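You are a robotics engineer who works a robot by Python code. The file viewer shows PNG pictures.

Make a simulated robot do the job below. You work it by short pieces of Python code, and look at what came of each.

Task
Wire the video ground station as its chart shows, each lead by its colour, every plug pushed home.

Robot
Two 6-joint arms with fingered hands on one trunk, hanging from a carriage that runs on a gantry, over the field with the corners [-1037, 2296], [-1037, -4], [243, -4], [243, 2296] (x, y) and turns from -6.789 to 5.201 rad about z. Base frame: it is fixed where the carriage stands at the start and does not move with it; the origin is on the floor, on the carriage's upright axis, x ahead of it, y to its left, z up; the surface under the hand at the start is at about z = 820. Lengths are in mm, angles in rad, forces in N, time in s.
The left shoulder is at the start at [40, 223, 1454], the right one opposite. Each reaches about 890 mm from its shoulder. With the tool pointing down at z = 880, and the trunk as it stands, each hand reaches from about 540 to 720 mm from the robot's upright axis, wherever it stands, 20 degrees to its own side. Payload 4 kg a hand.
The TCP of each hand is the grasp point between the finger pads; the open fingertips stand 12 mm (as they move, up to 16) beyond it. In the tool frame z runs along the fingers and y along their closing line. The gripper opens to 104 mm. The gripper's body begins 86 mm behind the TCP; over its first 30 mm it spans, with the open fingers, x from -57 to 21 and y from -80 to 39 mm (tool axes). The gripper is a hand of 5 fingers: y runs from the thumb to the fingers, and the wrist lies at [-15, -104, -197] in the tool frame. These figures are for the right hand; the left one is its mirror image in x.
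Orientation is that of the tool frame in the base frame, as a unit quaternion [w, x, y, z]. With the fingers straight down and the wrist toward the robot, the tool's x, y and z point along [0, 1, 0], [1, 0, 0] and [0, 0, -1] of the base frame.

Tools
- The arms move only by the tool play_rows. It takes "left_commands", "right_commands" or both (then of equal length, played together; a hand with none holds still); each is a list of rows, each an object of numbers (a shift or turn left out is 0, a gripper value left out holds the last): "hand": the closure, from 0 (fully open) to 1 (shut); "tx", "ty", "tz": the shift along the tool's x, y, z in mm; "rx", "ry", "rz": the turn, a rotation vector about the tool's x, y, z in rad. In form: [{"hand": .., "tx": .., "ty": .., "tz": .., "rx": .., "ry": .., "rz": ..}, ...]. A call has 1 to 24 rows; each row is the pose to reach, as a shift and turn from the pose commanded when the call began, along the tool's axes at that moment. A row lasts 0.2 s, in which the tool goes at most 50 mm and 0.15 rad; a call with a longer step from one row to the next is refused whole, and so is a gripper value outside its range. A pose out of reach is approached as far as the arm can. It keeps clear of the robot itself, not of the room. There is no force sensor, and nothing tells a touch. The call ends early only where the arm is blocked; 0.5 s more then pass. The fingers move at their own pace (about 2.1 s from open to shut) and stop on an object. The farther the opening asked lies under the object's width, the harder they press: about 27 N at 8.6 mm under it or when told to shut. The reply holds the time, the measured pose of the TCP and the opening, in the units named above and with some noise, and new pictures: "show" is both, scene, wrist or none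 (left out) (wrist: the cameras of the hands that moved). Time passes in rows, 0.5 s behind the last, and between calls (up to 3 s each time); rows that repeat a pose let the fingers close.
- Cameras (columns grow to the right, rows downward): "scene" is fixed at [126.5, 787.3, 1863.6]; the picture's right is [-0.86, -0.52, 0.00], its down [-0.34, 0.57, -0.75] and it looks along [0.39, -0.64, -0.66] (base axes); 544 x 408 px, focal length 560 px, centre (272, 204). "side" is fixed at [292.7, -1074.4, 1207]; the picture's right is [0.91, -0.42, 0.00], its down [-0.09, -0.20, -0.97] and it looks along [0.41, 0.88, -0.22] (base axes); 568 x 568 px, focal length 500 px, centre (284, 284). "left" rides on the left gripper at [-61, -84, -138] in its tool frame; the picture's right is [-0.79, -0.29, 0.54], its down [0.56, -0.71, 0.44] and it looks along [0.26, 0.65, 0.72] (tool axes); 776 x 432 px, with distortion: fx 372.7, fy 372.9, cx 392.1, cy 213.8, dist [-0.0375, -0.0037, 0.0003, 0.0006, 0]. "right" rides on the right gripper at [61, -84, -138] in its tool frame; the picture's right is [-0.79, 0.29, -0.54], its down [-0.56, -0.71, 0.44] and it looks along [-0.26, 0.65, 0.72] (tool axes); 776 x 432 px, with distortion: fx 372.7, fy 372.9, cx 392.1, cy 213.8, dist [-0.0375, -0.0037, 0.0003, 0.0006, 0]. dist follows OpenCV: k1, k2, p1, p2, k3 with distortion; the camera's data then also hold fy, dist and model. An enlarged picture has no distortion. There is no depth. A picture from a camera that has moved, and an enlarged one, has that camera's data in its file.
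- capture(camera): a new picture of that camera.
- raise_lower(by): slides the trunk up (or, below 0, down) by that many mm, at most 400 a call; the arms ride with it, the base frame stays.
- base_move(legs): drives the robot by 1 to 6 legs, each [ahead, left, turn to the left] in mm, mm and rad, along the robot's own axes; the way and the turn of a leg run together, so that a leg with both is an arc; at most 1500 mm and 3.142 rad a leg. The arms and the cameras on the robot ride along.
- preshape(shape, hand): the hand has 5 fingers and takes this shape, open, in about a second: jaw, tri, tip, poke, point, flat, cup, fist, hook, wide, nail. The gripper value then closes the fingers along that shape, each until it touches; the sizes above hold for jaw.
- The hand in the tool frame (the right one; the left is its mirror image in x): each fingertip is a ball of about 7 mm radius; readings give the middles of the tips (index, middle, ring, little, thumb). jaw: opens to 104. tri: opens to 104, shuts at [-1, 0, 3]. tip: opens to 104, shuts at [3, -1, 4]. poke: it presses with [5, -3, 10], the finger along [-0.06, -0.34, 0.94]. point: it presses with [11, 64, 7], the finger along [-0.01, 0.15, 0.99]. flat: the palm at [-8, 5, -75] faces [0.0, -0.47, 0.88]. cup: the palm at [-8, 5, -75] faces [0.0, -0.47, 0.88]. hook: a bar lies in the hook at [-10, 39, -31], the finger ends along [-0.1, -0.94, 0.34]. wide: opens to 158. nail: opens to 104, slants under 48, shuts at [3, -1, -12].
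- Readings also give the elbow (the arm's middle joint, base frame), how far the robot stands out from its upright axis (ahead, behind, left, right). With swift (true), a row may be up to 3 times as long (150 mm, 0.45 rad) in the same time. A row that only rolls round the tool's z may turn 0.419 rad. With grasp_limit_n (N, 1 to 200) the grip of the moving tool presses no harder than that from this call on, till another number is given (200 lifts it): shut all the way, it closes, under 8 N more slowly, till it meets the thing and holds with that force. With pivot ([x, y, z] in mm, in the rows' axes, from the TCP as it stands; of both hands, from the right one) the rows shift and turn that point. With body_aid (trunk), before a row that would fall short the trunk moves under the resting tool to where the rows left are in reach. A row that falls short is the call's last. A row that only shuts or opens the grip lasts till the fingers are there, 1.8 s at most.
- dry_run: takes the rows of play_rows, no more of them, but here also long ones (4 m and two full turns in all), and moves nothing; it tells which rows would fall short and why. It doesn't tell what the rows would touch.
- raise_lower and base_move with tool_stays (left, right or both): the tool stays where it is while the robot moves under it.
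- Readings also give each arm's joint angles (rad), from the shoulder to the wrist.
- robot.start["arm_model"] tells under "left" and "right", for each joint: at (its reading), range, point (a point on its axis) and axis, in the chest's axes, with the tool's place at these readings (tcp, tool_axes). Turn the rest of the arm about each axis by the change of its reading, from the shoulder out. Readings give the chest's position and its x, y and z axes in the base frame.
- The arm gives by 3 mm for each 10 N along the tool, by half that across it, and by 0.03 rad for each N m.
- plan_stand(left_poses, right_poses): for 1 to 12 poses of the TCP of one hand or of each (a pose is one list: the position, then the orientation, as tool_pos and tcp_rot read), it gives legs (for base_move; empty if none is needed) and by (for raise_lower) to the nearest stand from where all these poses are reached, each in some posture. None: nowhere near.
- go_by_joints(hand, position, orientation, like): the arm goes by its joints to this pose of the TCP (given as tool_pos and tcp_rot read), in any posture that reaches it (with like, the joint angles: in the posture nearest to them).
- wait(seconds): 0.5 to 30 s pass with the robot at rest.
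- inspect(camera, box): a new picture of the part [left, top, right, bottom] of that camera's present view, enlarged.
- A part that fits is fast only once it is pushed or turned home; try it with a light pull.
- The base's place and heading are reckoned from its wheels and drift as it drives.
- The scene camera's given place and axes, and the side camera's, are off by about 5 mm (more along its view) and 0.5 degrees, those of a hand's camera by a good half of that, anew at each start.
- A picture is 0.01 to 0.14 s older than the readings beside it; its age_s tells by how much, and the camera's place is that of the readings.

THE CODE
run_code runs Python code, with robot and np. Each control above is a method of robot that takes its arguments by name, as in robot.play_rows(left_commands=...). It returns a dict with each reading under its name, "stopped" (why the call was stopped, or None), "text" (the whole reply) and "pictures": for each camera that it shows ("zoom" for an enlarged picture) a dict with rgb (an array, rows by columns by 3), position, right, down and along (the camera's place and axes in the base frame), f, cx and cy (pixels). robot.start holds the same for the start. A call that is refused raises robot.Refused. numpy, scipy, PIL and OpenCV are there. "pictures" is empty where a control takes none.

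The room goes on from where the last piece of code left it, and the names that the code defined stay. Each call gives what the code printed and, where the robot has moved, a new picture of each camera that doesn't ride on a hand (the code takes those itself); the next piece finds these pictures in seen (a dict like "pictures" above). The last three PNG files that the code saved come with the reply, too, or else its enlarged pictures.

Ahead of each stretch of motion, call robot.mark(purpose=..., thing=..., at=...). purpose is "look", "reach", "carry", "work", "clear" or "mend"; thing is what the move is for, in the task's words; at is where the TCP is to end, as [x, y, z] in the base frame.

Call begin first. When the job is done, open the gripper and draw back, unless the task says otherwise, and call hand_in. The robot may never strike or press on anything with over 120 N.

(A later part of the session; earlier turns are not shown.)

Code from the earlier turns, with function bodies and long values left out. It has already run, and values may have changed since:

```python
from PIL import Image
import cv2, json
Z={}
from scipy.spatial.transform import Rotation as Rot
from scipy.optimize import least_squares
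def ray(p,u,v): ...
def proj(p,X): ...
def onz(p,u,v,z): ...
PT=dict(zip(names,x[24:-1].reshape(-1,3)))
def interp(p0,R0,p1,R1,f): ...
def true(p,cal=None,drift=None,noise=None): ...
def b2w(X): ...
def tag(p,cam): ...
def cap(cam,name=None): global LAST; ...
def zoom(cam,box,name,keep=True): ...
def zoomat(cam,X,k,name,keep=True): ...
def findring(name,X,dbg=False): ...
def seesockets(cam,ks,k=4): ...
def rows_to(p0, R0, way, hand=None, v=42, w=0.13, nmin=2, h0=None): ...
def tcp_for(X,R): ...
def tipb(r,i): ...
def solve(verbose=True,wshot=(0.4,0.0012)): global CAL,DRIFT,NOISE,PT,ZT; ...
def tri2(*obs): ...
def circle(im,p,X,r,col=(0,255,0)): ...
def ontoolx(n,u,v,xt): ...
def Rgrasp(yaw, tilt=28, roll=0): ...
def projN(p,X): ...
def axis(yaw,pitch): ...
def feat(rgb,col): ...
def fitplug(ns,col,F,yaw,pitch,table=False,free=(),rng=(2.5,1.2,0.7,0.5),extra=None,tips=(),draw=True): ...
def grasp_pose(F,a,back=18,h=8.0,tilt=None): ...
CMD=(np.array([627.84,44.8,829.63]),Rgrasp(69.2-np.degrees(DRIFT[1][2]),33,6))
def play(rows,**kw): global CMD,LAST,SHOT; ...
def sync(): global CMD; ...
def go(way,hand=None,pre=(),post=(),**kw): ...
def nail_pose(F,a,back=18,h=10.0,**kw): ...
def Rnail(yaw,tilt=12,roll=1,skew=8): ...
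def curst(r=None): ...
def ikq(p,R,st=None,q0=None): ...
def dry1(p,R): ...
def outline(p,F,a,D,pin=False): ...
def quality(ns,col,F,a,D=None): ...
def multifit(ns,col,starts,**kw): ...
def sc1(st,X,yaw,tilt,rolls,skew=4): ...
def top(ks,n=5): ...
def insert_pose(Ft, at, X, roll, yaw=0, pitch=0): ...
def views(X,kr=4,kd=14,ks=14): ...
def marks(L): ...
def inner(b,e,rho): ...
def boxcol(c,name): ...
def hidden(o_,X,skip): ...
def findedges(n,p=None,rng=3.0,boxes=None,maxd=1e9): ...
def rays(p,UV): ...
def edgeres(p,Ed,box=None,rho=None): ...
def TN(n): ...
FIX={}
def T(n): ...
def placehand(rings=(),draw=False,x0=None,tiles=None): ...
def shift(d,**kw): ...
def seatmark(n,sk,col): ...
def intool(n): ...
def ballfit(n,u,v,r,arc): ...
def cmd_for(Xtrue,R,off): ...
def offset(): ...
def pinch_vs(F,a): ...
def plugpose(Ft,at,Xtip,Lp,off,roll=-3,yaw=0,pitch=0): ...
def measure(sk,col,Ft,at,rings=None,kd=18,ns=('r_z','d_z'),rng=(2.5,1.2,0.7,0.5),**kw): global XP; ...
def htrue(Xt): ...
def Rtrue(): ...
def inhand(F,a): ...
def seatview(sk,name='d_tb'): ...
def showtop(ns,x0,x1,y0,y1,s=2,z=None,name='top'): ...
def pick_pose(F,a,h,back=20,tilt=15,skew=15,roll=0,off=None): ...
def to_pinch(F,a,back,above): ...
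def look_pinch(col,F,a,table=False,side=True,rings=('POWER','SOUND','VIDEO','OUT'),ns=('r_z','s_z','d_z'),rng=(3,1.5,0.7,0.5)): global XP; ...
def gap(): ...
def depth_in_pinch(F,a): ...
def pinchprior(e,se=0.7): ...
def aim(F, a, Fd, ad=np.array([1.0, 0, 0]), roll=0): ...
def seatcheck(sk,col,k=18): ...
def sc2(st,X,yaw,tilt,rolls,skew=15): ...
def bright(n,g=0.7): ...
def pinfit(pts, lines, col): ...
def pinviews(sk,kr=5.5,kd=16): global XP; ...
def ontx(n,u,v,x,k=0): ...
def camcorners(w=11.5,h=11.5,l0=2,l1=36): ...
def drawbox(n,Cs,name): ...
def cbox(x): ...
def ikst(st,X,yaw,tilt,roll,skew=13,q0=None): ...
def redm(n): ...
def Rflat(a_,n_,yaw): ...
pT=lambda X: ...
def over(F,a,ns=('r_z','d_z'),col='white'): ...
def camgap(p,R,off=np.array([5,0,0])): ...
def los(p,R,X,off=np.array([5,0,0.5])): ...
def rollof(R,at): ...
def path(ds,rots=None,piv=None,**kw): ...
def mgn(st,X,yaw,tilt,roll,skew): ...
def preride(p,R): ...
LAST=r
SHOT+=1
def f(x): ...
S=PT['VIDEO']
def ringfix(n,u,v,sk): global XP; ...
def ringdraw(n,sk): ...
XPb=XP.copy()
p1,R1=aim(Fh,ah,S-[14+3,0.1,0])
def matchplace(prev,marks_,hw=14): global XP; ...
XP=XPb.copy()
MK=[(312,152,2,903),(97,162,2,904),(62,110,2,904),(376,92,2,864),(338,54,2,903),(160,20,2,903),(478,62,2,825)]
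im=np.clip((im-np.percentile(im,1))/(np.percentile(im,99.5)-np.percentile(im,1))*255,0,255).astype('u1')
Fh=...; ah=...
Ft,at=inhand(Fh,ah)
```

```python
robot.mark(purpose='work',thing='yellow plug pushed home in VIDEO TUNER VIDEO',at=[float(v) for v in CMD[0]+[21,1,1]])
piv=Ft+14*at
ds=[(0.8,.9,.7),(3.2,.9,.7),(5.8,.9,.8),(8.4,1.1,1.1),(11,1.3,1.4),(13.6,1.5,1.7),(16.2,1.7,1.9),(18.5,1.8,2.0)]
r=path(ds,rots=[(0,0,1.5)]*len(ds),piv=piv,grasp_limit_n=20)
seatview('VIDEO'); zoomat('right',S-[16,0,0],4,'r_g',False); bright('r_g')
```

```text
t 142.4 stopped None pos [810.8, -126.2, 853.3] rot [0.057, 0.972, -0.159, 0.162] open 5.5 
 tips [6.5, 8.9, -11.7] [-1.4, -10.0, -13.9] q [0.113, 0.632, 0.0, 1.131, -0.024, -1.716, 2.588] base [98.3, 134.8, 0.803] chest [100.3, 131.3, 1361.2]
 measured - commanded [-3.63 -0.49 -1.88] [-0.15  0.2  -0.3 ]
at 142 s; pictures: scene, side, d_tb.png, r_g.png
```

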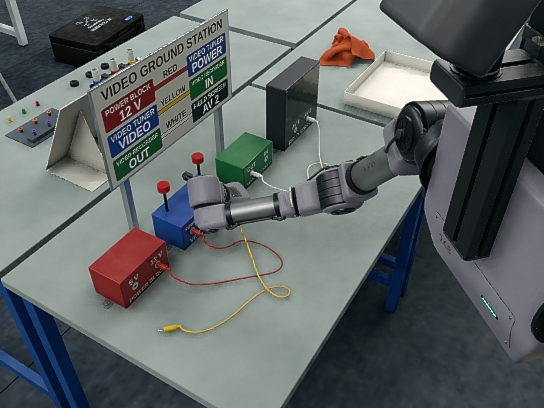

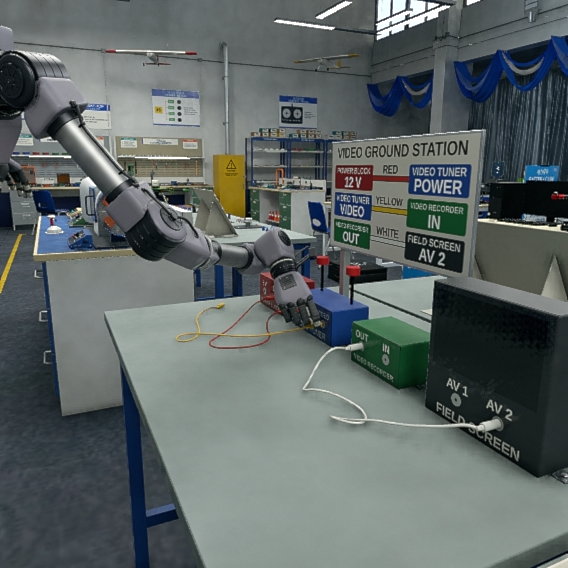

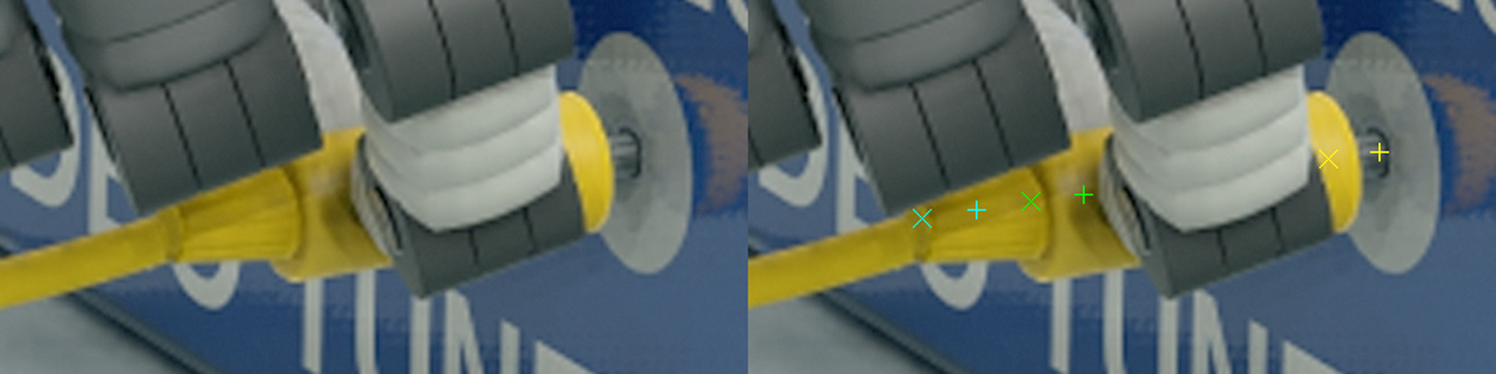

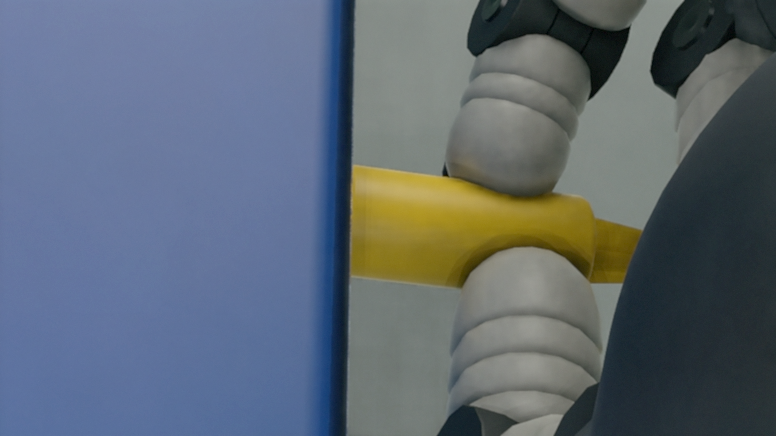

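```python
r=path([(1.5,-1.0,.8),(4,-1.5,1.2),(6.5,-1.6,1.4),(9,-1.6,1.5),(11,-1.5,1.6)],grasp_limit_n=20)
seatview('VIDEO'); zoomat('right',S-[16,0,0],4,'r_g',False); bright('r_g')
```

```text
t 143.8 stopped None pos [817.3, -127.8, 854.4] rot [0.057, 0.972, -0.16, 0.16] open 5.3 
 tips [6.5, 8.9, -11.7] [-3.1, -9.2, -14.1] q [0.148, 0.634, 0.0, 1.082, -0.035, -1.696, 2.569] base [98.3, 134.8, 0.803] chest [100.2, 131.4, 1360.6]
 measured - commanded [-8.13 -0.6  -2.38] [-0.1   0.42 -0.42]
at 144 s; pictures: scene, side, d_tb.png, r_g.png
```

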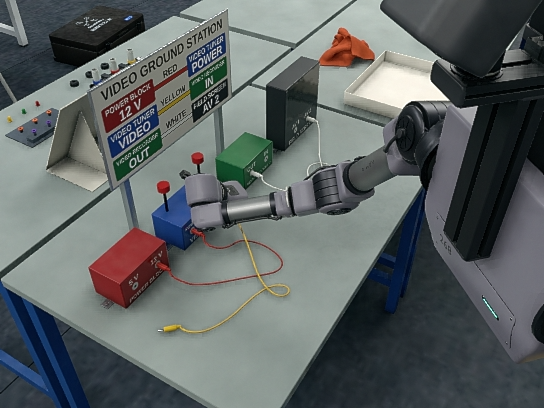

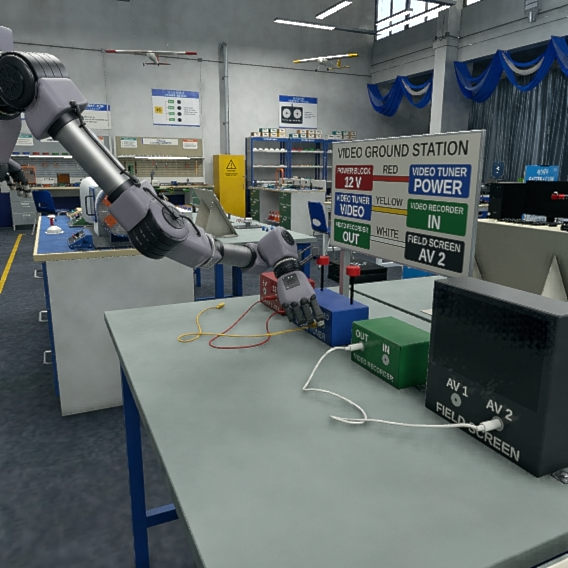

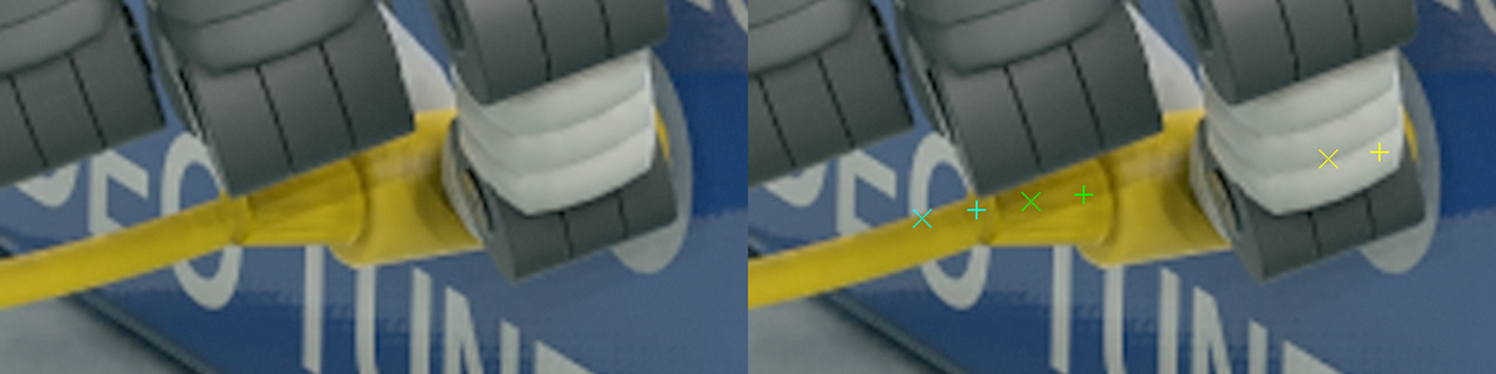

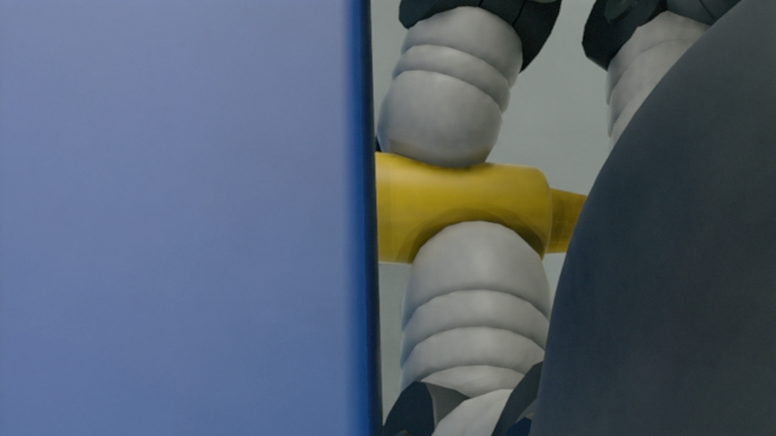

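```python
robot.mark(purpose='work',thing='light pull on the yellow plug in VIDEO',at=[float(v) for v in CMD[0]+[-14,-0.4,-1.8]])
r=path([(-5,-.1,-.7),(-10,-.3,-1.4),(-14,-.4,-1.8)],grasp_limit_n=20)
seatview('VIDEO')
zoomat('scene',[700,240,826],8,'s_z',False); zoomat('side',[700,240,826],12,'d_z',False)
print(onz(T('s_z'),272,204,826)); bright('s_z'); bright('d_z')
```

```text
t 144.7 stopped None pos [813.7, -126.1, 856.3] rot [0.055, 0.972, -0.156, 0.164] open 4.4 
 tips [6.2, 8.2, -12.1] [-1.2, -9.5, -13.3] q [0.108, 0.637, 0.0, 1.134, -0.019, -1.709, 2.588] base [98.6, 134.8, 0.803] chest [101.9, 132.2, 1361.4]
 measured - commanded [2.27 1.51 1.32] [-0.02 -0.04  0.09]
[700.3 240.1 826. ]
at 145 s; pictures: scene, side, d_tb.png, s_z.png, d_z.png
```

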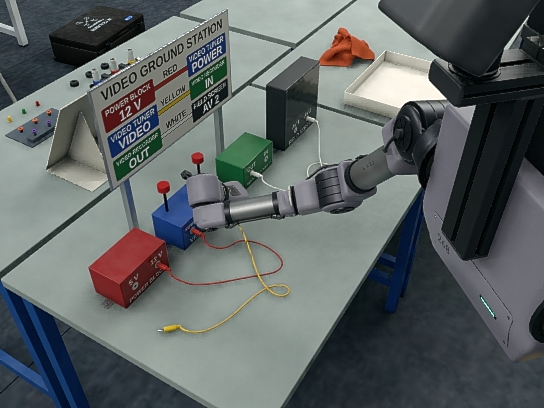

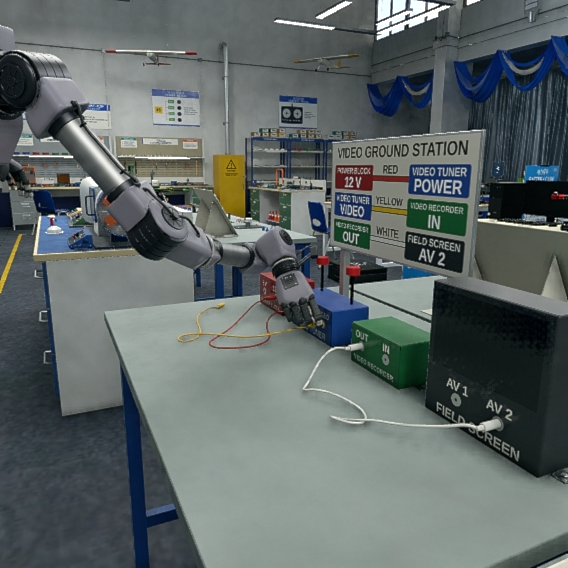

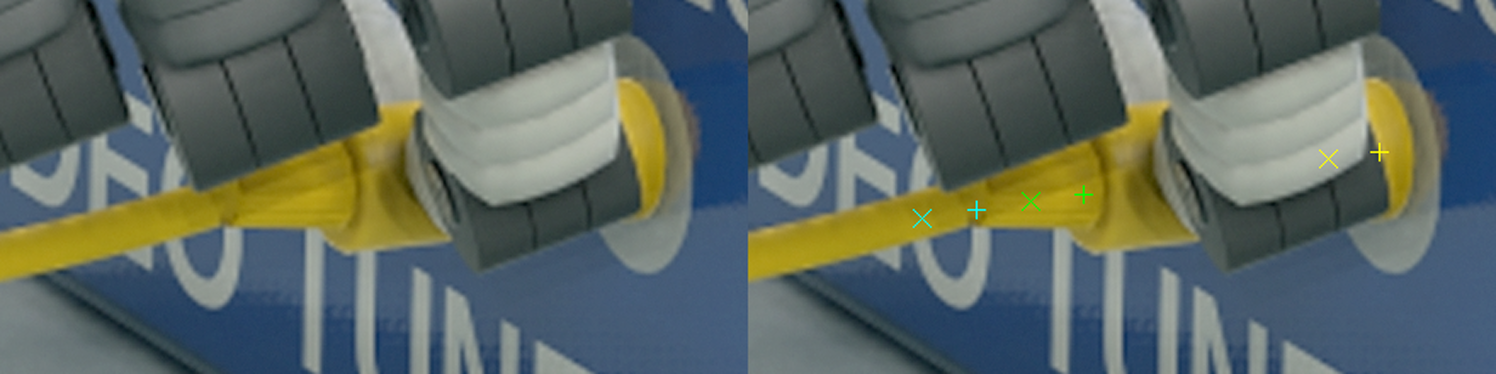

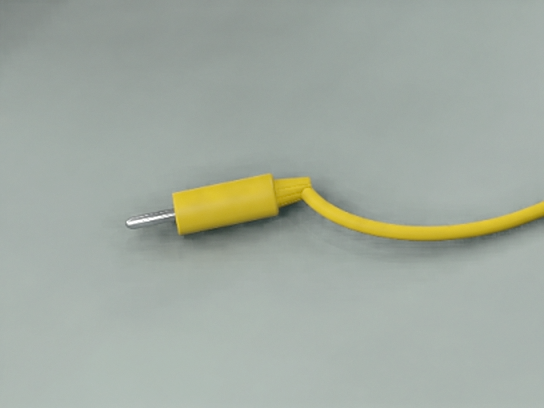

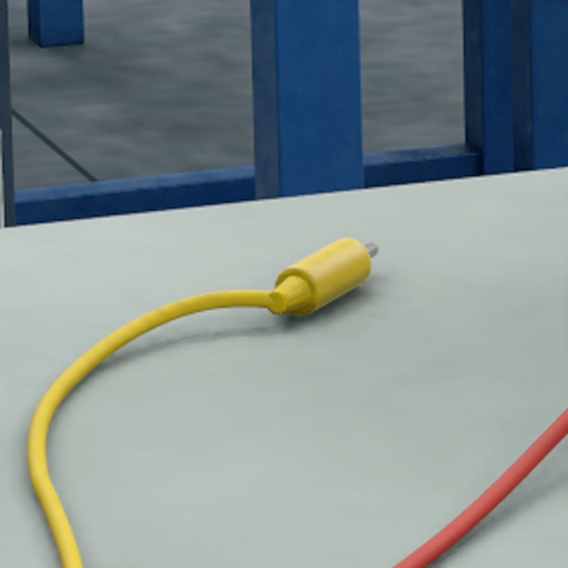

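```python
Fg=onz(T('s_z'),176,215,825.8); Tg=onz(T('s_z'),127,223,825.8); yw=np.degrees(np.arctan2(*(Tg-Fg)[1::-1])); print(Fg,yw)
F,a=fitplug(['s_z','d_z'],'yellow',Fg,yw,0,table=True,rng=(3,1.5,0.7,0.5)); a=a*[1,1,0]/np.linalg.norm(a[:2]); F=np.r_[F[:2],825.7]
OFF=np.array([3.5,0,2.2])
p1,R1=pick_pose(F,a,27,back=21,tilt=20,skew=15,roll=1.5); print(p1,ikq(p1,R1),dry1(p1,R1))
p0,R0=CMD
way=[(p0+[1,0,11],R0),(p0+[-28,12,50],Rot.from_rotvec([0,-0.06,0.08]).as_matrix()@R0),(np.array([735,70,925.]),Rot.from_rotvec([0,-0.08,0]).as_matrix()@interp(p0,R0,p1,R1,0.6)[1]),(p1+[-3,-22,42],R1),(p1,R1)]
for i in range(len(way)-1):
    for f in (0,0.5):
        p,R=interp(*way[i],*way[i+1],f); q,e,mg,el=ikq(p,R); print(p.round(0),q.round(2),round(mg,2))
```

```text
[721.   256.86 825.8 ] 42.77162533953146
yellow face [722.04 256.61 825.2 ] yaw 45.8 pitch 0.4 {} tip [731.79 266.66 825.29] used [52, 57] inl 103 sd [0.05 0.06 0.04] [0.19 0.12]
[703.93 244.53 833.36] (array([ 0.19, -0.04,  0.  ,  1.35, -0.65, -1.43,  2.01]), np.float64(0.0003340672367885165), np.float64(0.3576182083569458), array([ 134.15, -207.87, -332.  ])) every row is in reach
[ 812. -128.  866.] [ 0.09  0.65  0.    1.18 -0.   -1.74  2.59] 0.27
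[ 798. -122.  885.] [-0.02  0.69  0.    1.37  0.04 -1.81  2.63] 0.2
[ 783. -116.  905.] [-0.12  0.73  0.    1.54  0.07 -1.86  2.68] 0.15
[759. -23. 915.] [-0.07  0.54  0.    1.69 -0.17 -1.88  2.46] 0.13
[735.  70. 925.] [ 0.01  0.31  0.    1.76 -0.42 -1.82  2.2 ] 0.18
[718. 146. 900.] [ 0.08  0.13  0.    1.67 -0.54 -1.69  2.04] 0.32
[701. 223. 875.] [ 0.14 -0.02  0.    1.55 -0.61 -1.55  1.92] 0.38
[702. 234. 854.] [ 0.16 -0.03  0.    1.45 -0.63 -1.49  1.96] 0.37
at 145 s; pictures: scene, side, s_z.png, d_z.png
```

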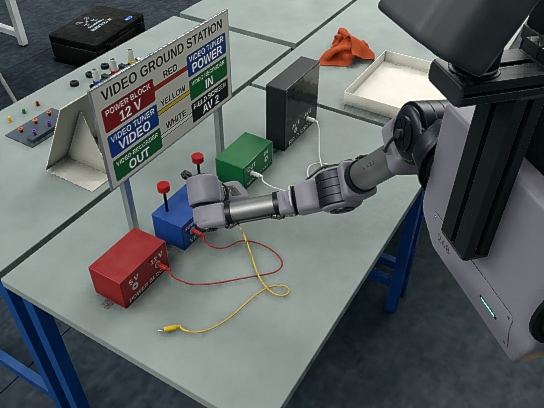

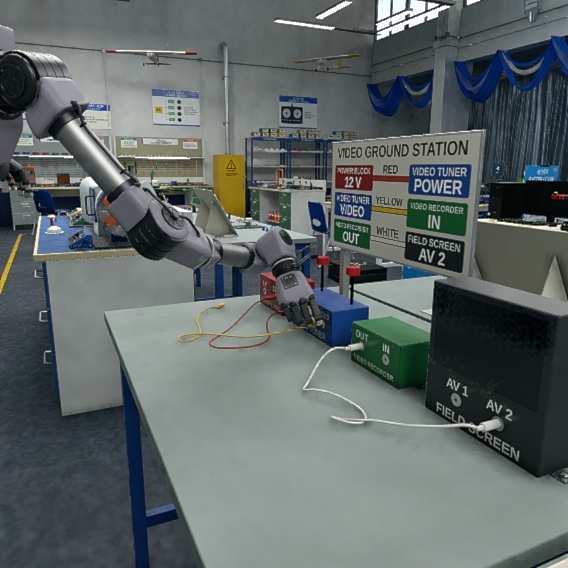

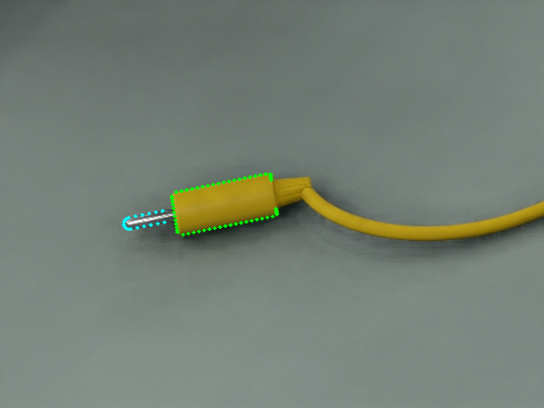

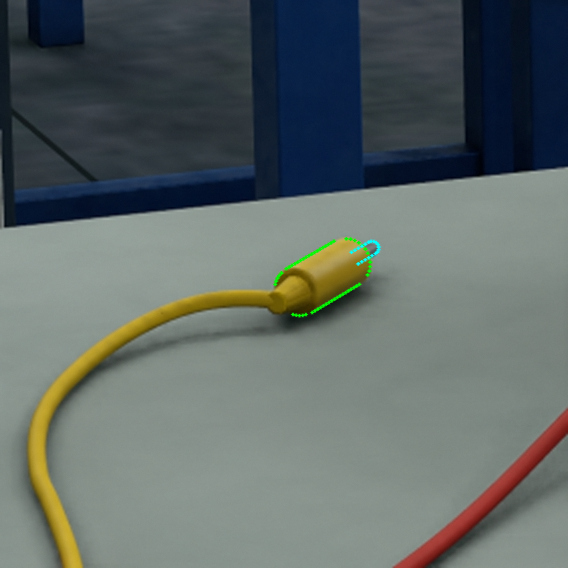

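```python
robot.mark(purpose='clear',thing='yellow plug in VIDEO',at=[float(v) for v in way[1][0]])
r=go(way[:2],hand=0.79,pre=[{'hand':0.79}],v=26)
robot.mark(purpose='reach',thing='yellow lead, second plug',at=[float(v) for v in p1-[0,0,20]])
r=go(way[2:],hand=0.825,v=44)
seatcheck('VIDEO','yellow')
placehand(x0=np.array([2.5,-0.5,1.5,0,0,0]),rings=['5V']); XP=FIX[('r',SHOT)].copy(); print('offset',offset())
zoomat('right',F-12*a,4,'r_z',False); zoomat('side',F-20*a+[0,0,12],14,'d_z',False); bright('d_z')
F3,a3=fitplug(['r_z'],'yellow',F,45.8,0,table=True,rng=(4,2,1,0.5)); pinch_vs(F3,a3); pinch_vs(F,a)
```

```text
4 rows
t 147.0 stopped None pos [783.1, -117.0, 904.3] rot [0.046, 0.972, -0.12, 0.198] open 22.1 
 tips [6.6, 17.0, -11.5] [0.5, -18.9, -13.1] q [-0.12, 0.733, 0.0, 1.543, 0.072, -1.857, 2.688] base [98.4, 134.8, 0.803] chest [102.4, 132.2, 1359.8]
 measured - commanded [-0.33 -1.39 -0.68] [-0.29 -0.34 -0.11]
11 rows
t 149.7 stopped None pos [703.8, 243.3, 833.9] rot [-0.098, 0.95, 0.261, 0.143] open 16.8 
 tips [6.9, 15.0, -11.6] [0.5, -17.0, -13.9] q [0.188, -0.042, 0.0, 1.358, -0.646, -1.431, 2.007] base [98.4, 134.8, 0.803] chest [102.4, 132.2, 1359.8]
 measured - commanded [-0.13 -1.23  0.54] [-0.14 -0.02  0.1 ]
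hand view off by [1.97 0.2  1.2 ] [-0.06 -0.04 -0.2 ] at TCP [ 1.87 -0.06  1.28] +- [0.39 0.29 0.68] rings [('5V', [-0.2, -0.0])]
   {'redx1y1': (4, 0.03), 'redx0y0': (9, 0.01), 'bluex0y0': (1, -0.08)}
offset [1.81 0.56 0.61]
yellow face [721.04 256.8  825.85] yaw 45.7 pitch 0.0 {} tip [730.81 266.82 825.85] used [47] inl 36 sd [0.05 0.05 0.1 ] [0.16 0.17]
pinch: behind face 21.2, above axis 19.4, left of axis 0.7
pinch: behind face 21.8, above axis 19.6, left of axis 1.6
at 150 s; pictures: scene, side, seat_VIDEO.png, d_z.png, r_z.png
```

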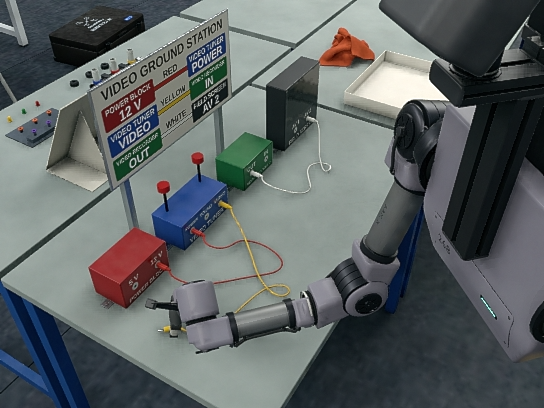

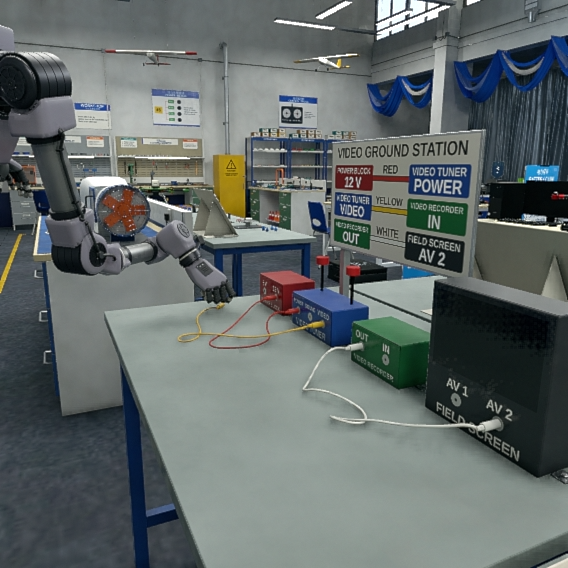

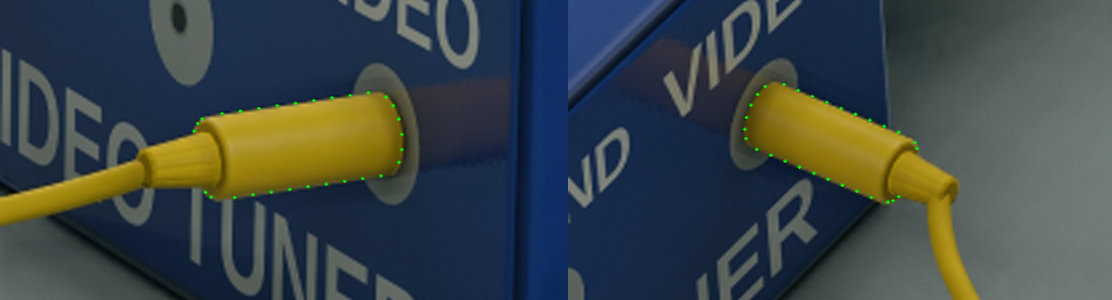

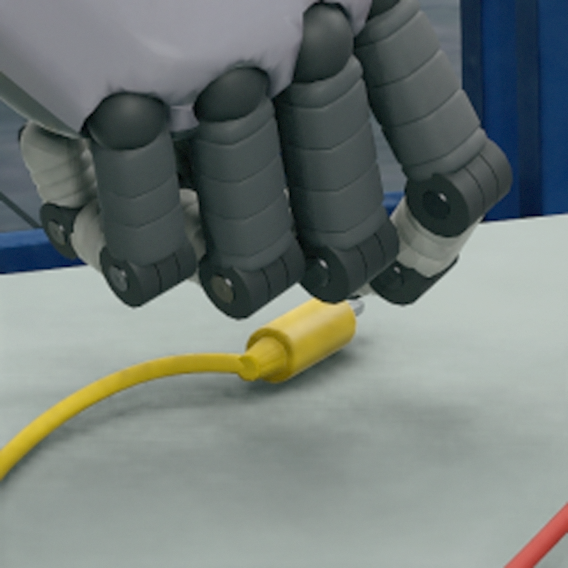

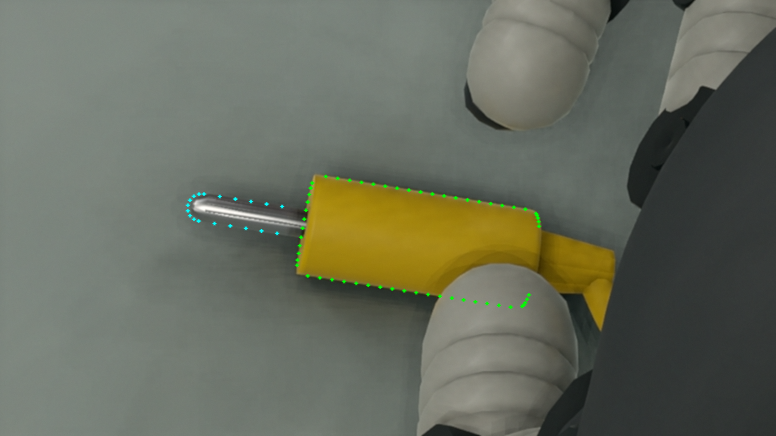

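```python
d=to_pinch(F3,a3,21,0.0); print(d)
r=shift(d,v=7,hand=0.825,post=[0.825,1.0],grasp_limit_n=6)
print(r['right_opening'])
FIX[('r',SHOT)]=XP.copy(); zoom('right',[0,0,259,145],'rt0',False)
zoomat('right',F-12*a,4,'r_z',False)
F4,a4=fitplug(['r_z'],'yellow',F3,46,0,table=True,rng=(3,2,1,0.5)); Fx,ax=inhand(F4,a4)
S=PT['IN']
if 6<r['right_opening']<14 and 17<Fx[0]<22.5:
    robot.mark(purpose='carry',thing='yellow lead, second plug to VIDEO RECORDER IN',at=[792.,-366.,856.])
    r=go([(CMD[0]+[0,0,2.5],CMD[1]),(CMD[0]+[0,0,12],CMD[1])],v=5,nmin=3,hand=1.0,grasp_limit_n=6)
    r=play([{'hand':1.0}],grasp_limit_n=20)
    FIX[('r',SHOT)]=XP.copy(); zoom('right',[0,0,259,145],'rt0',False)
    Ft,at=np.array([18.5,-3,-2.8]),axis(np.radians(-17),np.radians(20))
    F0=htrue(Ft); a0=Rtrue()@at
    zoomat('right',F0-10*a0,4,'r_z',False); zoomat('scene',F0-10*a0,14,'s_z',False)
    F4,a4=fitplug(['r_z','s_z'],'yellow',F0,np.degrees(np.arctan2(a0[1],a0[0])),0,rng=(3,2,1,0.5)); inhand(F4,a4)
zoom('scene',[150,170,330,345],'s_l',False); showtop(['s_l'],500,860,-200,320,s=1.5)
```

```text
[  0.66  -0.34 -19.44]
5 rows
t 151.8 stopped None pos [704.7, 243.1, 815.7] rot [-0.098, 0.95, 0.261, 0.143] open 8.9 
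 tips [7.1, 10.0, -11.6] [-0.1, -11.7, -13.8] q [0.19, -0.038, 0.0, 1.292, -0.648, -1.381, 2.047] base [98.4, 134.8, 0.803] chest [102.4, 132.2, 1359.8]
 measured - commanded [ 0.11 -1.1   1.78] [-0.14 -0.02  0.1 ]
8.9
yellow face [720.4  256.95 825.84] yaw 47.2 pitch -0.0 {} tip [729.91 267.23 825.84] used [41] inl 28 sd [0.05 0.05 0.1 ] [0.22 0.17]
 in hand: face [19.97 -2.71 -3.77] tilt 20.0 skew -16.5; pinch: behind face 21.2, above axis 1.0, left of axis -0.5
3 rows
t 152.7 stopped None pos [705.0, 243.8, 827.8] rot [-0.098, 0.95, 0.261, 0.143] open 8.8 
 tips [7.1, 10.0, -11.6] [-0.2, -12.4, -13.1] q [0.192, -0.038, 0.0, 1.33, -0.644, -1.412, 2.023] base [98.4, 134.8, 0.803] chest [102.4, 132.2, 1359.8]
 measured - commanded [ 0.41 -0.4   1.88] [-0.14 -0.02  0.1 ]
t 153.4 stopped None pos [705.0, 244.0, 827.6] rot [-0.098, 0.95, 0.261, 0.143] open 7.4 
 tips [7.1, 7.8, -13.2] [1.0, -12.6, -13.7] q [0.192, -0.038, 0.0, 1.328, -0.644, -1.41, 2.023] base [98.4, 134.8, 0.803] chest [102.4, 132.2, 1359.8]
 measured - commanded [ 0.41 -0.2   1.68] [-0.14 -0.02  0.1 ]
yellow face [721.22 257.9  834.62] yaw 49.9 pitch -1.1 {} tip [730.24 268.6  834.35] used [42, 33] inl 44 sd [0.16 0.05 0.23] [0.63 1.19]
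 in hand: face [18.22 -2.93 -1.  ] tilt 21.0 skew -19.3; pinch: behind face 20.8, above axis 3.8, left of axis -0.3
at 153 s; pictures: scene, side, r_z.png, s_z.png, top.png
```

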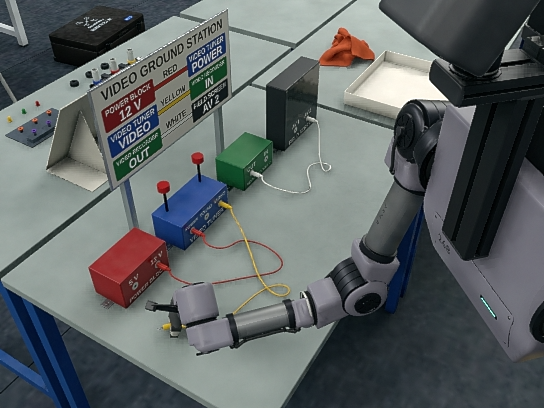

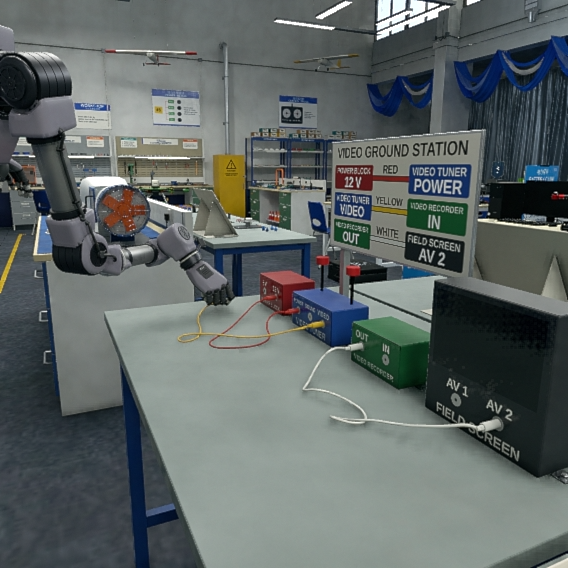

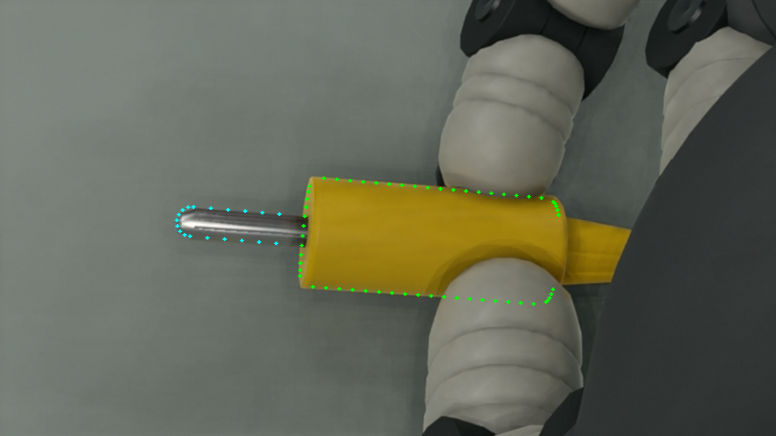

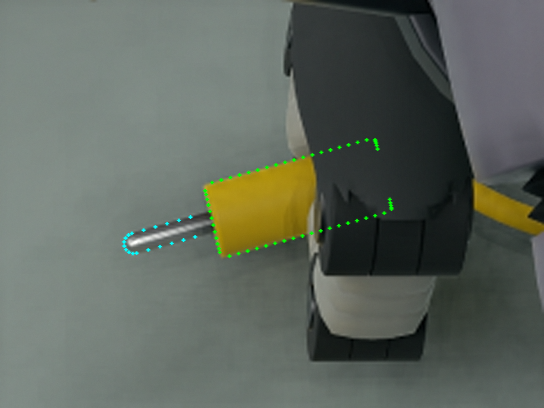

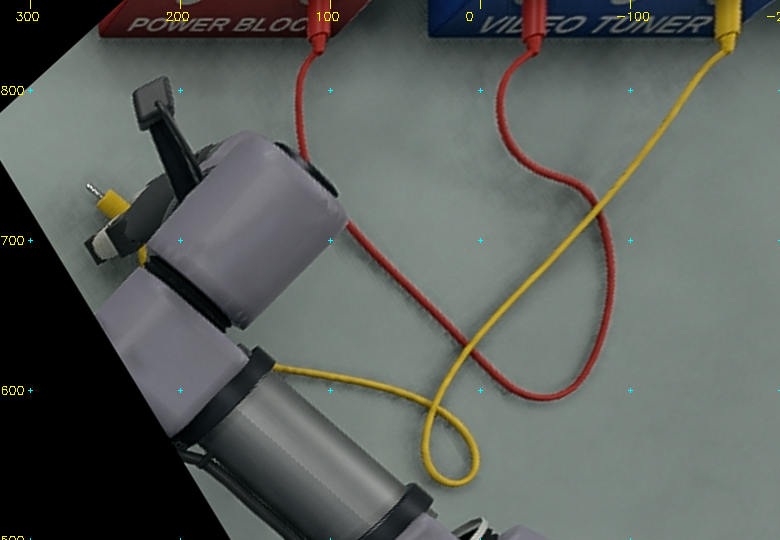

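```python
Ft,at=np.array([18.4,-2.9,-1.6]),axis(np.radians(-19.5),np.radians(18.5))
off=np.array([5.6,0.2,2.0])
p0,R0=CMD
way=[(p0+[-2,-3,30],R0),plugpose(Ft,at,[735,200,912],14,off,roll=3,yaw=42,pitch=5),plugpose(Ft,at,[755,20,925],14,off,roll=3,yaw=24,pitch=9),
     plugpose(Ft,at,[775,-190,922],14,off,roll=1,yaw=12,pitch=8),plugpose(Ft,at,[792,-335,903],14,off,roll=-2,yaw=4,pitch=3),plugpose(Ft,at,S+[-26,0,5],14,off,roll=-3),plugpose(Ft,at,S-[10,0,0],14,off,roll=-3)]
for p,R in way: q,e,mg,el=ikq(p,R); print(p.round(0),q.round(2),round(mg,2))
r=go(way,hand=1.0,v=36,w=0.11,grasp_limit_n=20)
cap('right','r'); XP=np.array([4.5,0.2,2,0,0,0])
pinviews('IN',kr=5,kd=20); ringdraw('r_p','IN')
```

```text
[703. 241. 856.] [ 0.18 -0.04  0.    1.44 -0.64 -1.49  1.96] 0.36
[705. 180. 900.] [ 0.08  0.03  0.    1.66 -0.64 -1.62  2.03] 0.38
[722.   8. 911.] [-0.21  0.48  0.    1.89 -0.22 -1.77  2.49] 0.23
[ 740. -196.  908.] [-1.15  1.61  0.    1.91  0.65 -1.17  3.  ] 0.0
[ 756. -337.  892.] [-0.87  1.22  0.    1.48  0.63 -1.21  3.  ] 0.0
[ 773. -366.  859.] [-0.6   1.08  0.    1.19  0.57 -1.22  2.79] 0.21
[ 789. -366.  854.] [-0.44  1.02  0.    1.07  0.49 -1.23  2.68] 0.32
NOT PLAYED right hand would fall short: row 12, 13, 14, 15, 16, 17, 18, 19, 20 (row 12: joint 6 at its end (1 is at the shoulder); short by 24.0 mm and 0.017 rad; another posture of the arm reaches the last pose; with body_aid the robot looks for a place from which the rows are in reach)
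right fingertips at the last pose, as now bent (base frame): [[789.0, -374.0, 870.0], [763.0, -352.0, 905.0], [746.0, -344.0, 906.0], [731.0, -336.0, 904.0], [788.0, -353.0, 868.0]]
hand view off by [ 0.58 -0.27 -0.  ] [-0.05  0.05  0.01] at TCP [ 0.45 -0.42  0.04] +- [0.58 0.97 3.02] rings []
   {'redx1y1': (3, 0.0), 'redx0y0': (10, 0.04)}
r_p ring [ 2125.6 -1510.7] expected ball [235.7 191.5] face [377.3 205.3] boot end [785.1 245. ]
d_p ring [428.7 254.9] expected ball [-2163.4  -692.5] face [-2188.9  -673.6] boot end [-2269.8  -613.6]
expected tip - socket [-106.28  633.8   -29.53] axis [0.64 0.77 0.02]
at 153 s; pictures: scene, side, r.png, d_p.png, r_p.png
```

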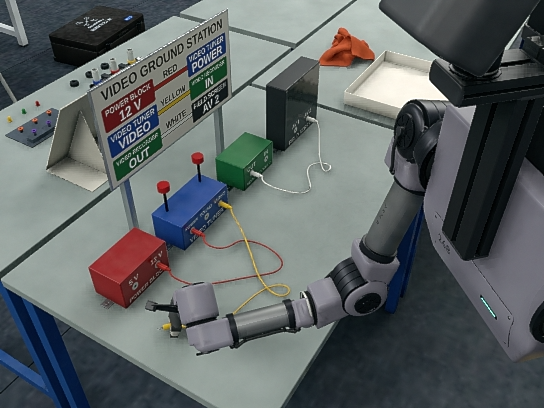

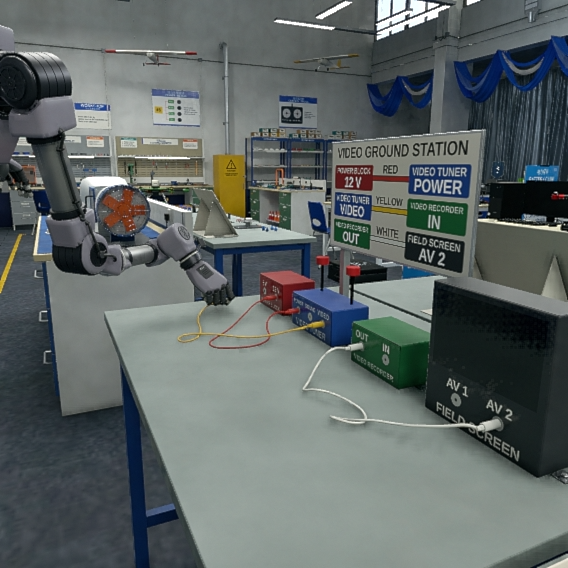

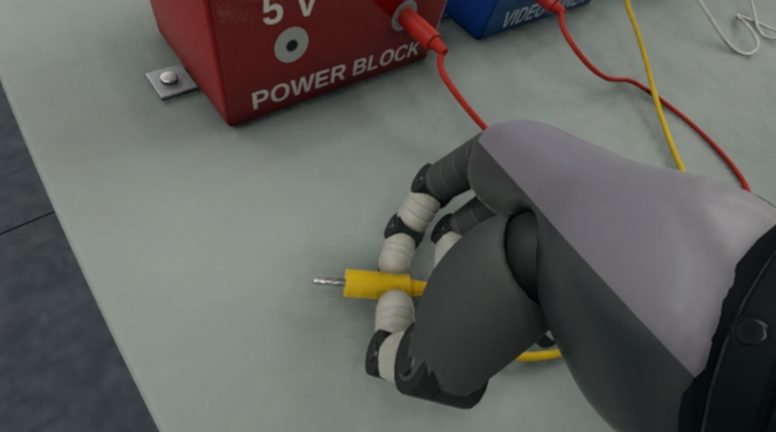

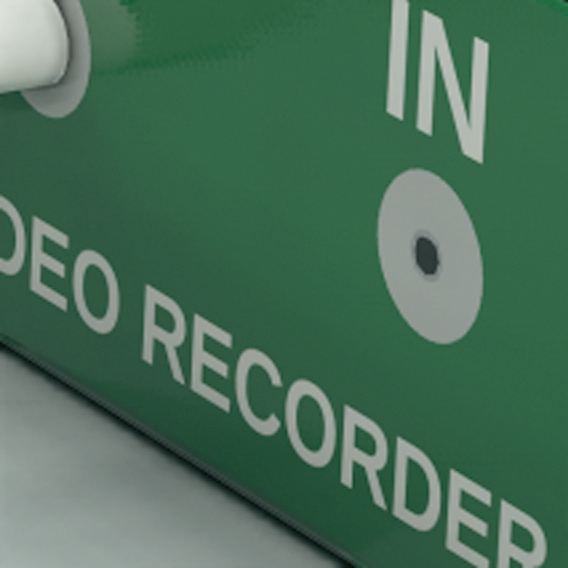

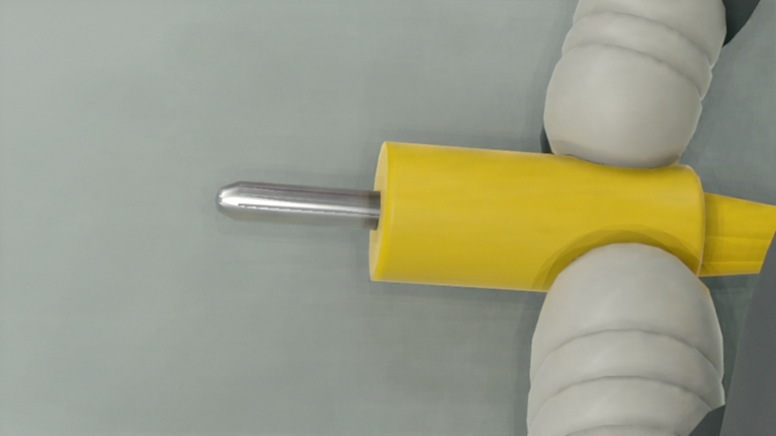

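```python
import itertools
for X in ([790,-90,922],[800,-190,920],[803,-290,914],[803,-345,895]):
    out=[]
    for yaw,pitch,roll in itertools.product((-8,0,8,16),(-4,0,4,8),(-6,0,6,12)):
        p,R=plugpose(Ft,at,X,14,off,roll=roll,yaw=yaw,pitch=pitch); q,e,mg,el=ikq(p,R,q0=[0,.6,0,1.4,0,-1.6,2.6]); out.append((round(float(mg if e<2e-3 else -1),2),yaw,pitch,roll,q.round(2)))
    out.sort(key=lambda t:-t[0]); print(X)
    for o_ in out[:4]+[o_ for o_ in out if o_[1] in (0,8) and o_[2] in (0,4) and o_[3] in (0,6)]: print('  ',o_)
```

```text
[790, -90, 922]
   (0.25, 16, 4, 0, array([-0.36,  0.83,  0.  ,  1.81,  0.16, -1.76,  2.74]))
   (0.25, 16, 8, -6, array([-0.31,  0.71,  0.  ,  1.75, -0.09, -1.76,  2.7 ]))
   (0.24, 16, -4, 6, array([-0.36,  0.97,  0.  ,  1.82,  0.46, -1.77,  2.72]))
   (0.2, 16, 0, 0, array([-0.31,  0.83,  0.  ,  1.79,  0.19, -1.81,  2.67]))
   (0.17, 8, 0, 6, array([-0.3 ,  0.9 ,  0.  ,  1.79,  0.4 , -1.82,  2.83]))
   (0.14, 8, 4, 0, array([-0.25,  0.76,  0.  ,  1.75,  0.13, -1.87,  2.76]))
   (0.11, 8, 4, 6, array([-0.34,  0.89,  0.  ,  1.82,  0.35, -1.77,  2.89]))
   (0.09, 8, 0, 0, array([-0.21,  0.77,  0.  ,  1.73,  0.18, -1.91,  2.71]))
   (0.08, 0, 0, 6, array([-0.2 ,  0.84,  0.  ,  1.74,  0.38, -1.92,  2.88]))
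   (0.08, 0, 4, 6, array([-0.24,  0.82,  0.  ,  1.76,  0.33, -1.88,  2.93]))
   (0.05, 0, 4, 0, array([-0.15,  0.71,  0.  ,  1.68,  0.12, -1.96,  2.81]))
   (0.01, 0, 0, 0, array([-0.12,  0.72,  0.  ,  1.66,  0.17, -2.  ,  2.76]))
[800, -190, 920]
   (0.22, 8, -4, -6, array([-0.45,  1.02,  0.  ,  1.65,  0.4 , -1.75,  2.79]))
   (0.18, 16, -4, -6, array([-0.61,  1.13,  0.  ,  1.72,  0.43, -1.6 ,  2.82]))
   (0.14, 0, -4, -6, array([-0.31,  0.95,  0.  ,  1.58,  0.38, -1.86,  2.78]))
   (0.14, 0, 0, -6, array([-0.35,  0.95,  0.  ,  1.6 ,  0.35, -1.82,  2.86]))
   (0.01, 0, 0, 0, array([-0.49,  1.11,  0.  ,  1.68,  0.59, -1.69,  3.  ]))
   (-1.0, 0, 0, 6, array([-0.78,  1.42,  0.  ,  1.74,  0.9 , -1.35,  3.  ]))
   (-1.0, 0, 4, 0, array([-0.53,  1.1 ,  0.  ,  1.7 ,  0.54, -1.65,  3.  ]))
   (-1.0, 0, 4, 6, array([-0.76,  1.35,  0.  ,  1.75,  0.78, -1.38,  3.  ]))
   (-1.0, 8, 0, 0, array([-0.69,  1.25,  0.  ,  1.74,  0.64, -1.51,  3.  ]))
   (-1.0, 8, 0, 6, array([-0.85,  1.44,  0.  ,  1.79,  0.85, -1.29,  3.  ]))
   (-1.0, 8, 4, 0, array([-0.74,  1.26,  0.  ,  1.76,  0.59, -1.46,  3.  ]))
   (-1.0, 8, 4, 6, array([-0.82,  1.31,  0.  ,  1.82,  0.7 , -1.32,  3.  ]))
[803, -290, 914]
   (0.11, -8, -4, -6, array([-0.48,  1.13,  0.  ,  1.42,  0.65, -1.65,  2.89]))
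   (0.05, 0, -4, -6, array([-0.7 ,  1.25,  0.  ,  1.51,  0.71, -1.48,  2.95]))
   (0.02, -8, 0, -6, array([-0.54,  1.14,  0.  ,  1.45,  0.63, -1.6 ,  2.99]))
   (-1.0, -8, -4, 0, array([-0.71,  1.33,  0.  ,  1.48,  0.93, -1.42,  3.  ]))
   (-1.0, 0, 0, 0, array([-1.15,  1.63,  0.  ,  1.58,  1.04, -1.03,  3.  ]))
   (-1.0, 0, 0, 6, array([-0.81,  1.28,  0.  ,  1.65,  0.84, -1.26,  3.  ]))
   (-1.0, 0, 4, 0, array([-1.15,  1.59,  0.  ,  1.62,  0.92, -1.04,  3.  ]))
   (-1.0, 0, 4, 6, array([-1.01,  1.52,  0.  ,  1.71,  0.99, -1.08,  3.  ]))
   (-1.0, 8, 0, 0, array([-0.87,  1.28,  0.  ,  1.69,  0.67, -1.28,  3.  ]))
   (-1.0, 8, 0, 6, array([-1.01,  1.52,  0.  ,  1.72,  0.99, -1.06,  3.  ]))
   (-1.0, 8, 4, 0, array([-1.15,  1.67,  0.  ,  1.68,  0.84, -0.93,  3.  ]))
   (-1.0, 8, 4, 6, array([-1.07,  1.53,  0.  ,  1.75,  0.91, -0.97,  3.  ]))
[803, -345, 895]
   (0.2, -8, -4, -6, array([-0.5 ,  1.11,  0.  ,  1.25,  0.63, -1.49,  2.81]))
   (0.15, 0, -4, -6, array([-0.69,  1.19,  0.  ,  1.34,  0.67, -1.35,  2.85]))
   (0.13, -8, -4, 0, array([-0.67,  1.24,  0.  ,  1.3 ,  0.86, -1.34,  2.87]))
   (0.09, -8, 0, -6, array([-0.56,  1.12,  0.  ,  1.29,  0.61, -1.45,  2.91]))
   (-1.0, 0, 0, 0, array([-1.06,  1.44,  0.  ,  1.42,  0.91, -1.02,  3.  ]))
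   (-1.0, 0, 0, 6, array([-1.11,  1.49,  0.  ,  1.44,  1.05, -0.89,  3.  ]))
   (-1.0, 0, 4, 0, array([-1.1 ,  1.44,  0.  ,  1.44,  0.83, -0.97,  3.  ]))
   (-1.0, 0, 4, 6, array([-1.04,  1.42,  0.  ,  1.5 ,  0.91, -0.93,  3.  ]))
   (-1.0, 8, 0, 0, array([-1.15,  1.46,  0.  ,  1.46,  0.82, -0.91,  3.  ]))
   (-1.0, 8, 0, 6, array([-1.14,  1.5 ,  0.  ,  1.51,  0.96, -0.83,  3.  ]))
   (-1.0, 8, 4, 0, array([-1.15,  1.59,  0.  ,  1.45,  0.78, -0.73,  3.  ]))
   (-1.0, 8, 4, 6, array([-1.15,  1.6 ,  0.  ,  1.57,  0.87, -0.67,  3.  ]))
at 153 s; pictures: none, as the robot has not moved
```

```python
p0,R0=CMD
way=[(p0+[-2,-3,30],R0),plugpose(Ft,at,[737,200,910],14,off,roll=2,yaw=42,pitch=3),plugpose(Ft,at,[768,30,920],14,off,roll=-4,yaw=28,pitch=3),
     plugpose(Ft,at,[798,-170,916],14,off,roll=-13,yaw=13,pitch=-2),plugpose(Ft,at,[806,-310,905],14,off,roll=-15,yaw=3,pitch=-3),plugpose(Ft,at,S+[-24,5,14],14,off,roll=-9,pitch=-1),plugpose(Ft,at,S-[10,0,0],14,off,roll=-5)]
rows=rows_to(p0,R0,way,1.0,v=36,w=0.11); q=LAST['right_joint angles']
for rw in rows:
    p=p0+R0@[rw['tx'],rw['ty'],rw['tz']]; R=R0@Rot.from_rotvec([rw['rx'],rw['ry'],rw['rz']]).as_matrix(); q,e,mg,el=ikq(p,R,q0=q)
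    low=min((b2w(p+R@t)+off)[2] for t in ([0,-37,-10],[-12,-37,-10],[-39,30,-26],[7,32,-9],[1,0,-3]))
    print((b2w(p+R@(Ft+14*at))+off).round(0),q.round(2),round(mg,2),'lowest',round(low))
print(robot.dry_run(right_commands=rows)['text'][:200])
```

```text
[732. 267. 857.] [ 0.19 -0.04  0.    1.41 -0.64 -1.47  1.98] 0.36 lowest 852
[729. 250. 886.] [ 0.16 -0.04  0.    1.53 -0.65 -1.55  1.95] 0.37 lowest 881
[735. 212. 906.] [ 0.12  0.01  0.    1.61 -0.67 -1.62  2.  ] 0.39 lowest 900
[741. 178. 915.] [ 0.09  0.07  0.    1.66 -0.65 -1.67  2.04] 0.33 lowest 909
[748. 142. 919.] [ 0.05  0.14  0.    1.7  -0.6  -1.71  2.09] 0.29 lowest 913
[755. 104. 920.] [-0.    0.22  0.    1.73 -0.54 -1.75  2.15] 0.26 lowest 914
[762.  65. 920.] [-0.05  0.31  0.    1.74 -0.46 -1.77  2.22] 0.24 lowest 914
[768.  27. 920.] [-0.11  0.4   0.    1.75 -0.39 -1.79  2.3 ] 0.21 lowest 913
[775. -10. 920.] [-0.15  0.49  0.    1.75 -0.31 -1.81  2.37] 0.2 lowest 913
[781. -47. 920.] [-0.2   0.58  0.    1.73 -0.23 -1.83  2.44] 0.18 lowest 912
[787. -85. 919.] [-0.24  0.66  0.    1.7  -0.15 -1.83  2.5 ] 0.18 lowest 910
[ 792. -122.  918.] [-0.29  0.74  0.    1.67 -0.07 -1.82  2.56] 0.18 lowest 908
[ 797. -159.  917.] [-0.34  0.81  0.    1.63  0.02 -1.8   2.62] 0.21 lowest 906
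[ 800. -197.  915.] [-0.39  0.89  0.    1.58  0.11 -1.76  2.68] 0.24 lowest 904
[ 803. -235.  914.] [-0.45  0.95  0.    1.53  0.2  -1.72  2.73] 0.27 lowest 903
[ 804. -273.  911.] [-0.5   1.01  0.    1.46  0.27 -1.65  2.77] 0.23 lowest 900
[ 806. -310.  905.] [-0.52  1.03  0.    1.37  0.33 -1.58  2.78] 0.22 lowest 894
[ 807. -347.  888.] [-0.53  1.04  0.    1.26  0.4  -1.43  2.78] 0.22 lowest 878
[ 816. -364.  873.] [-0.48  1.02  0.    1.13  0.43 -1.31  2.73] 0.27 lowest 865
[ 825. -366.  864.] [-0.41  1.    0.    1.05  0.43 -1.25  2.68] 0.33 lowest 858
every row is in reach
right fingertips at the last pose, as now bent (base frame): [[789.0, -374.0, 871.0], [763.0, -350.0, 904.0], [746.0, -343.0, 905.0], [731.0, -334.0, 903.0], [788.0, -353.0, 867.
at 153 s; pictures: scene, side
```

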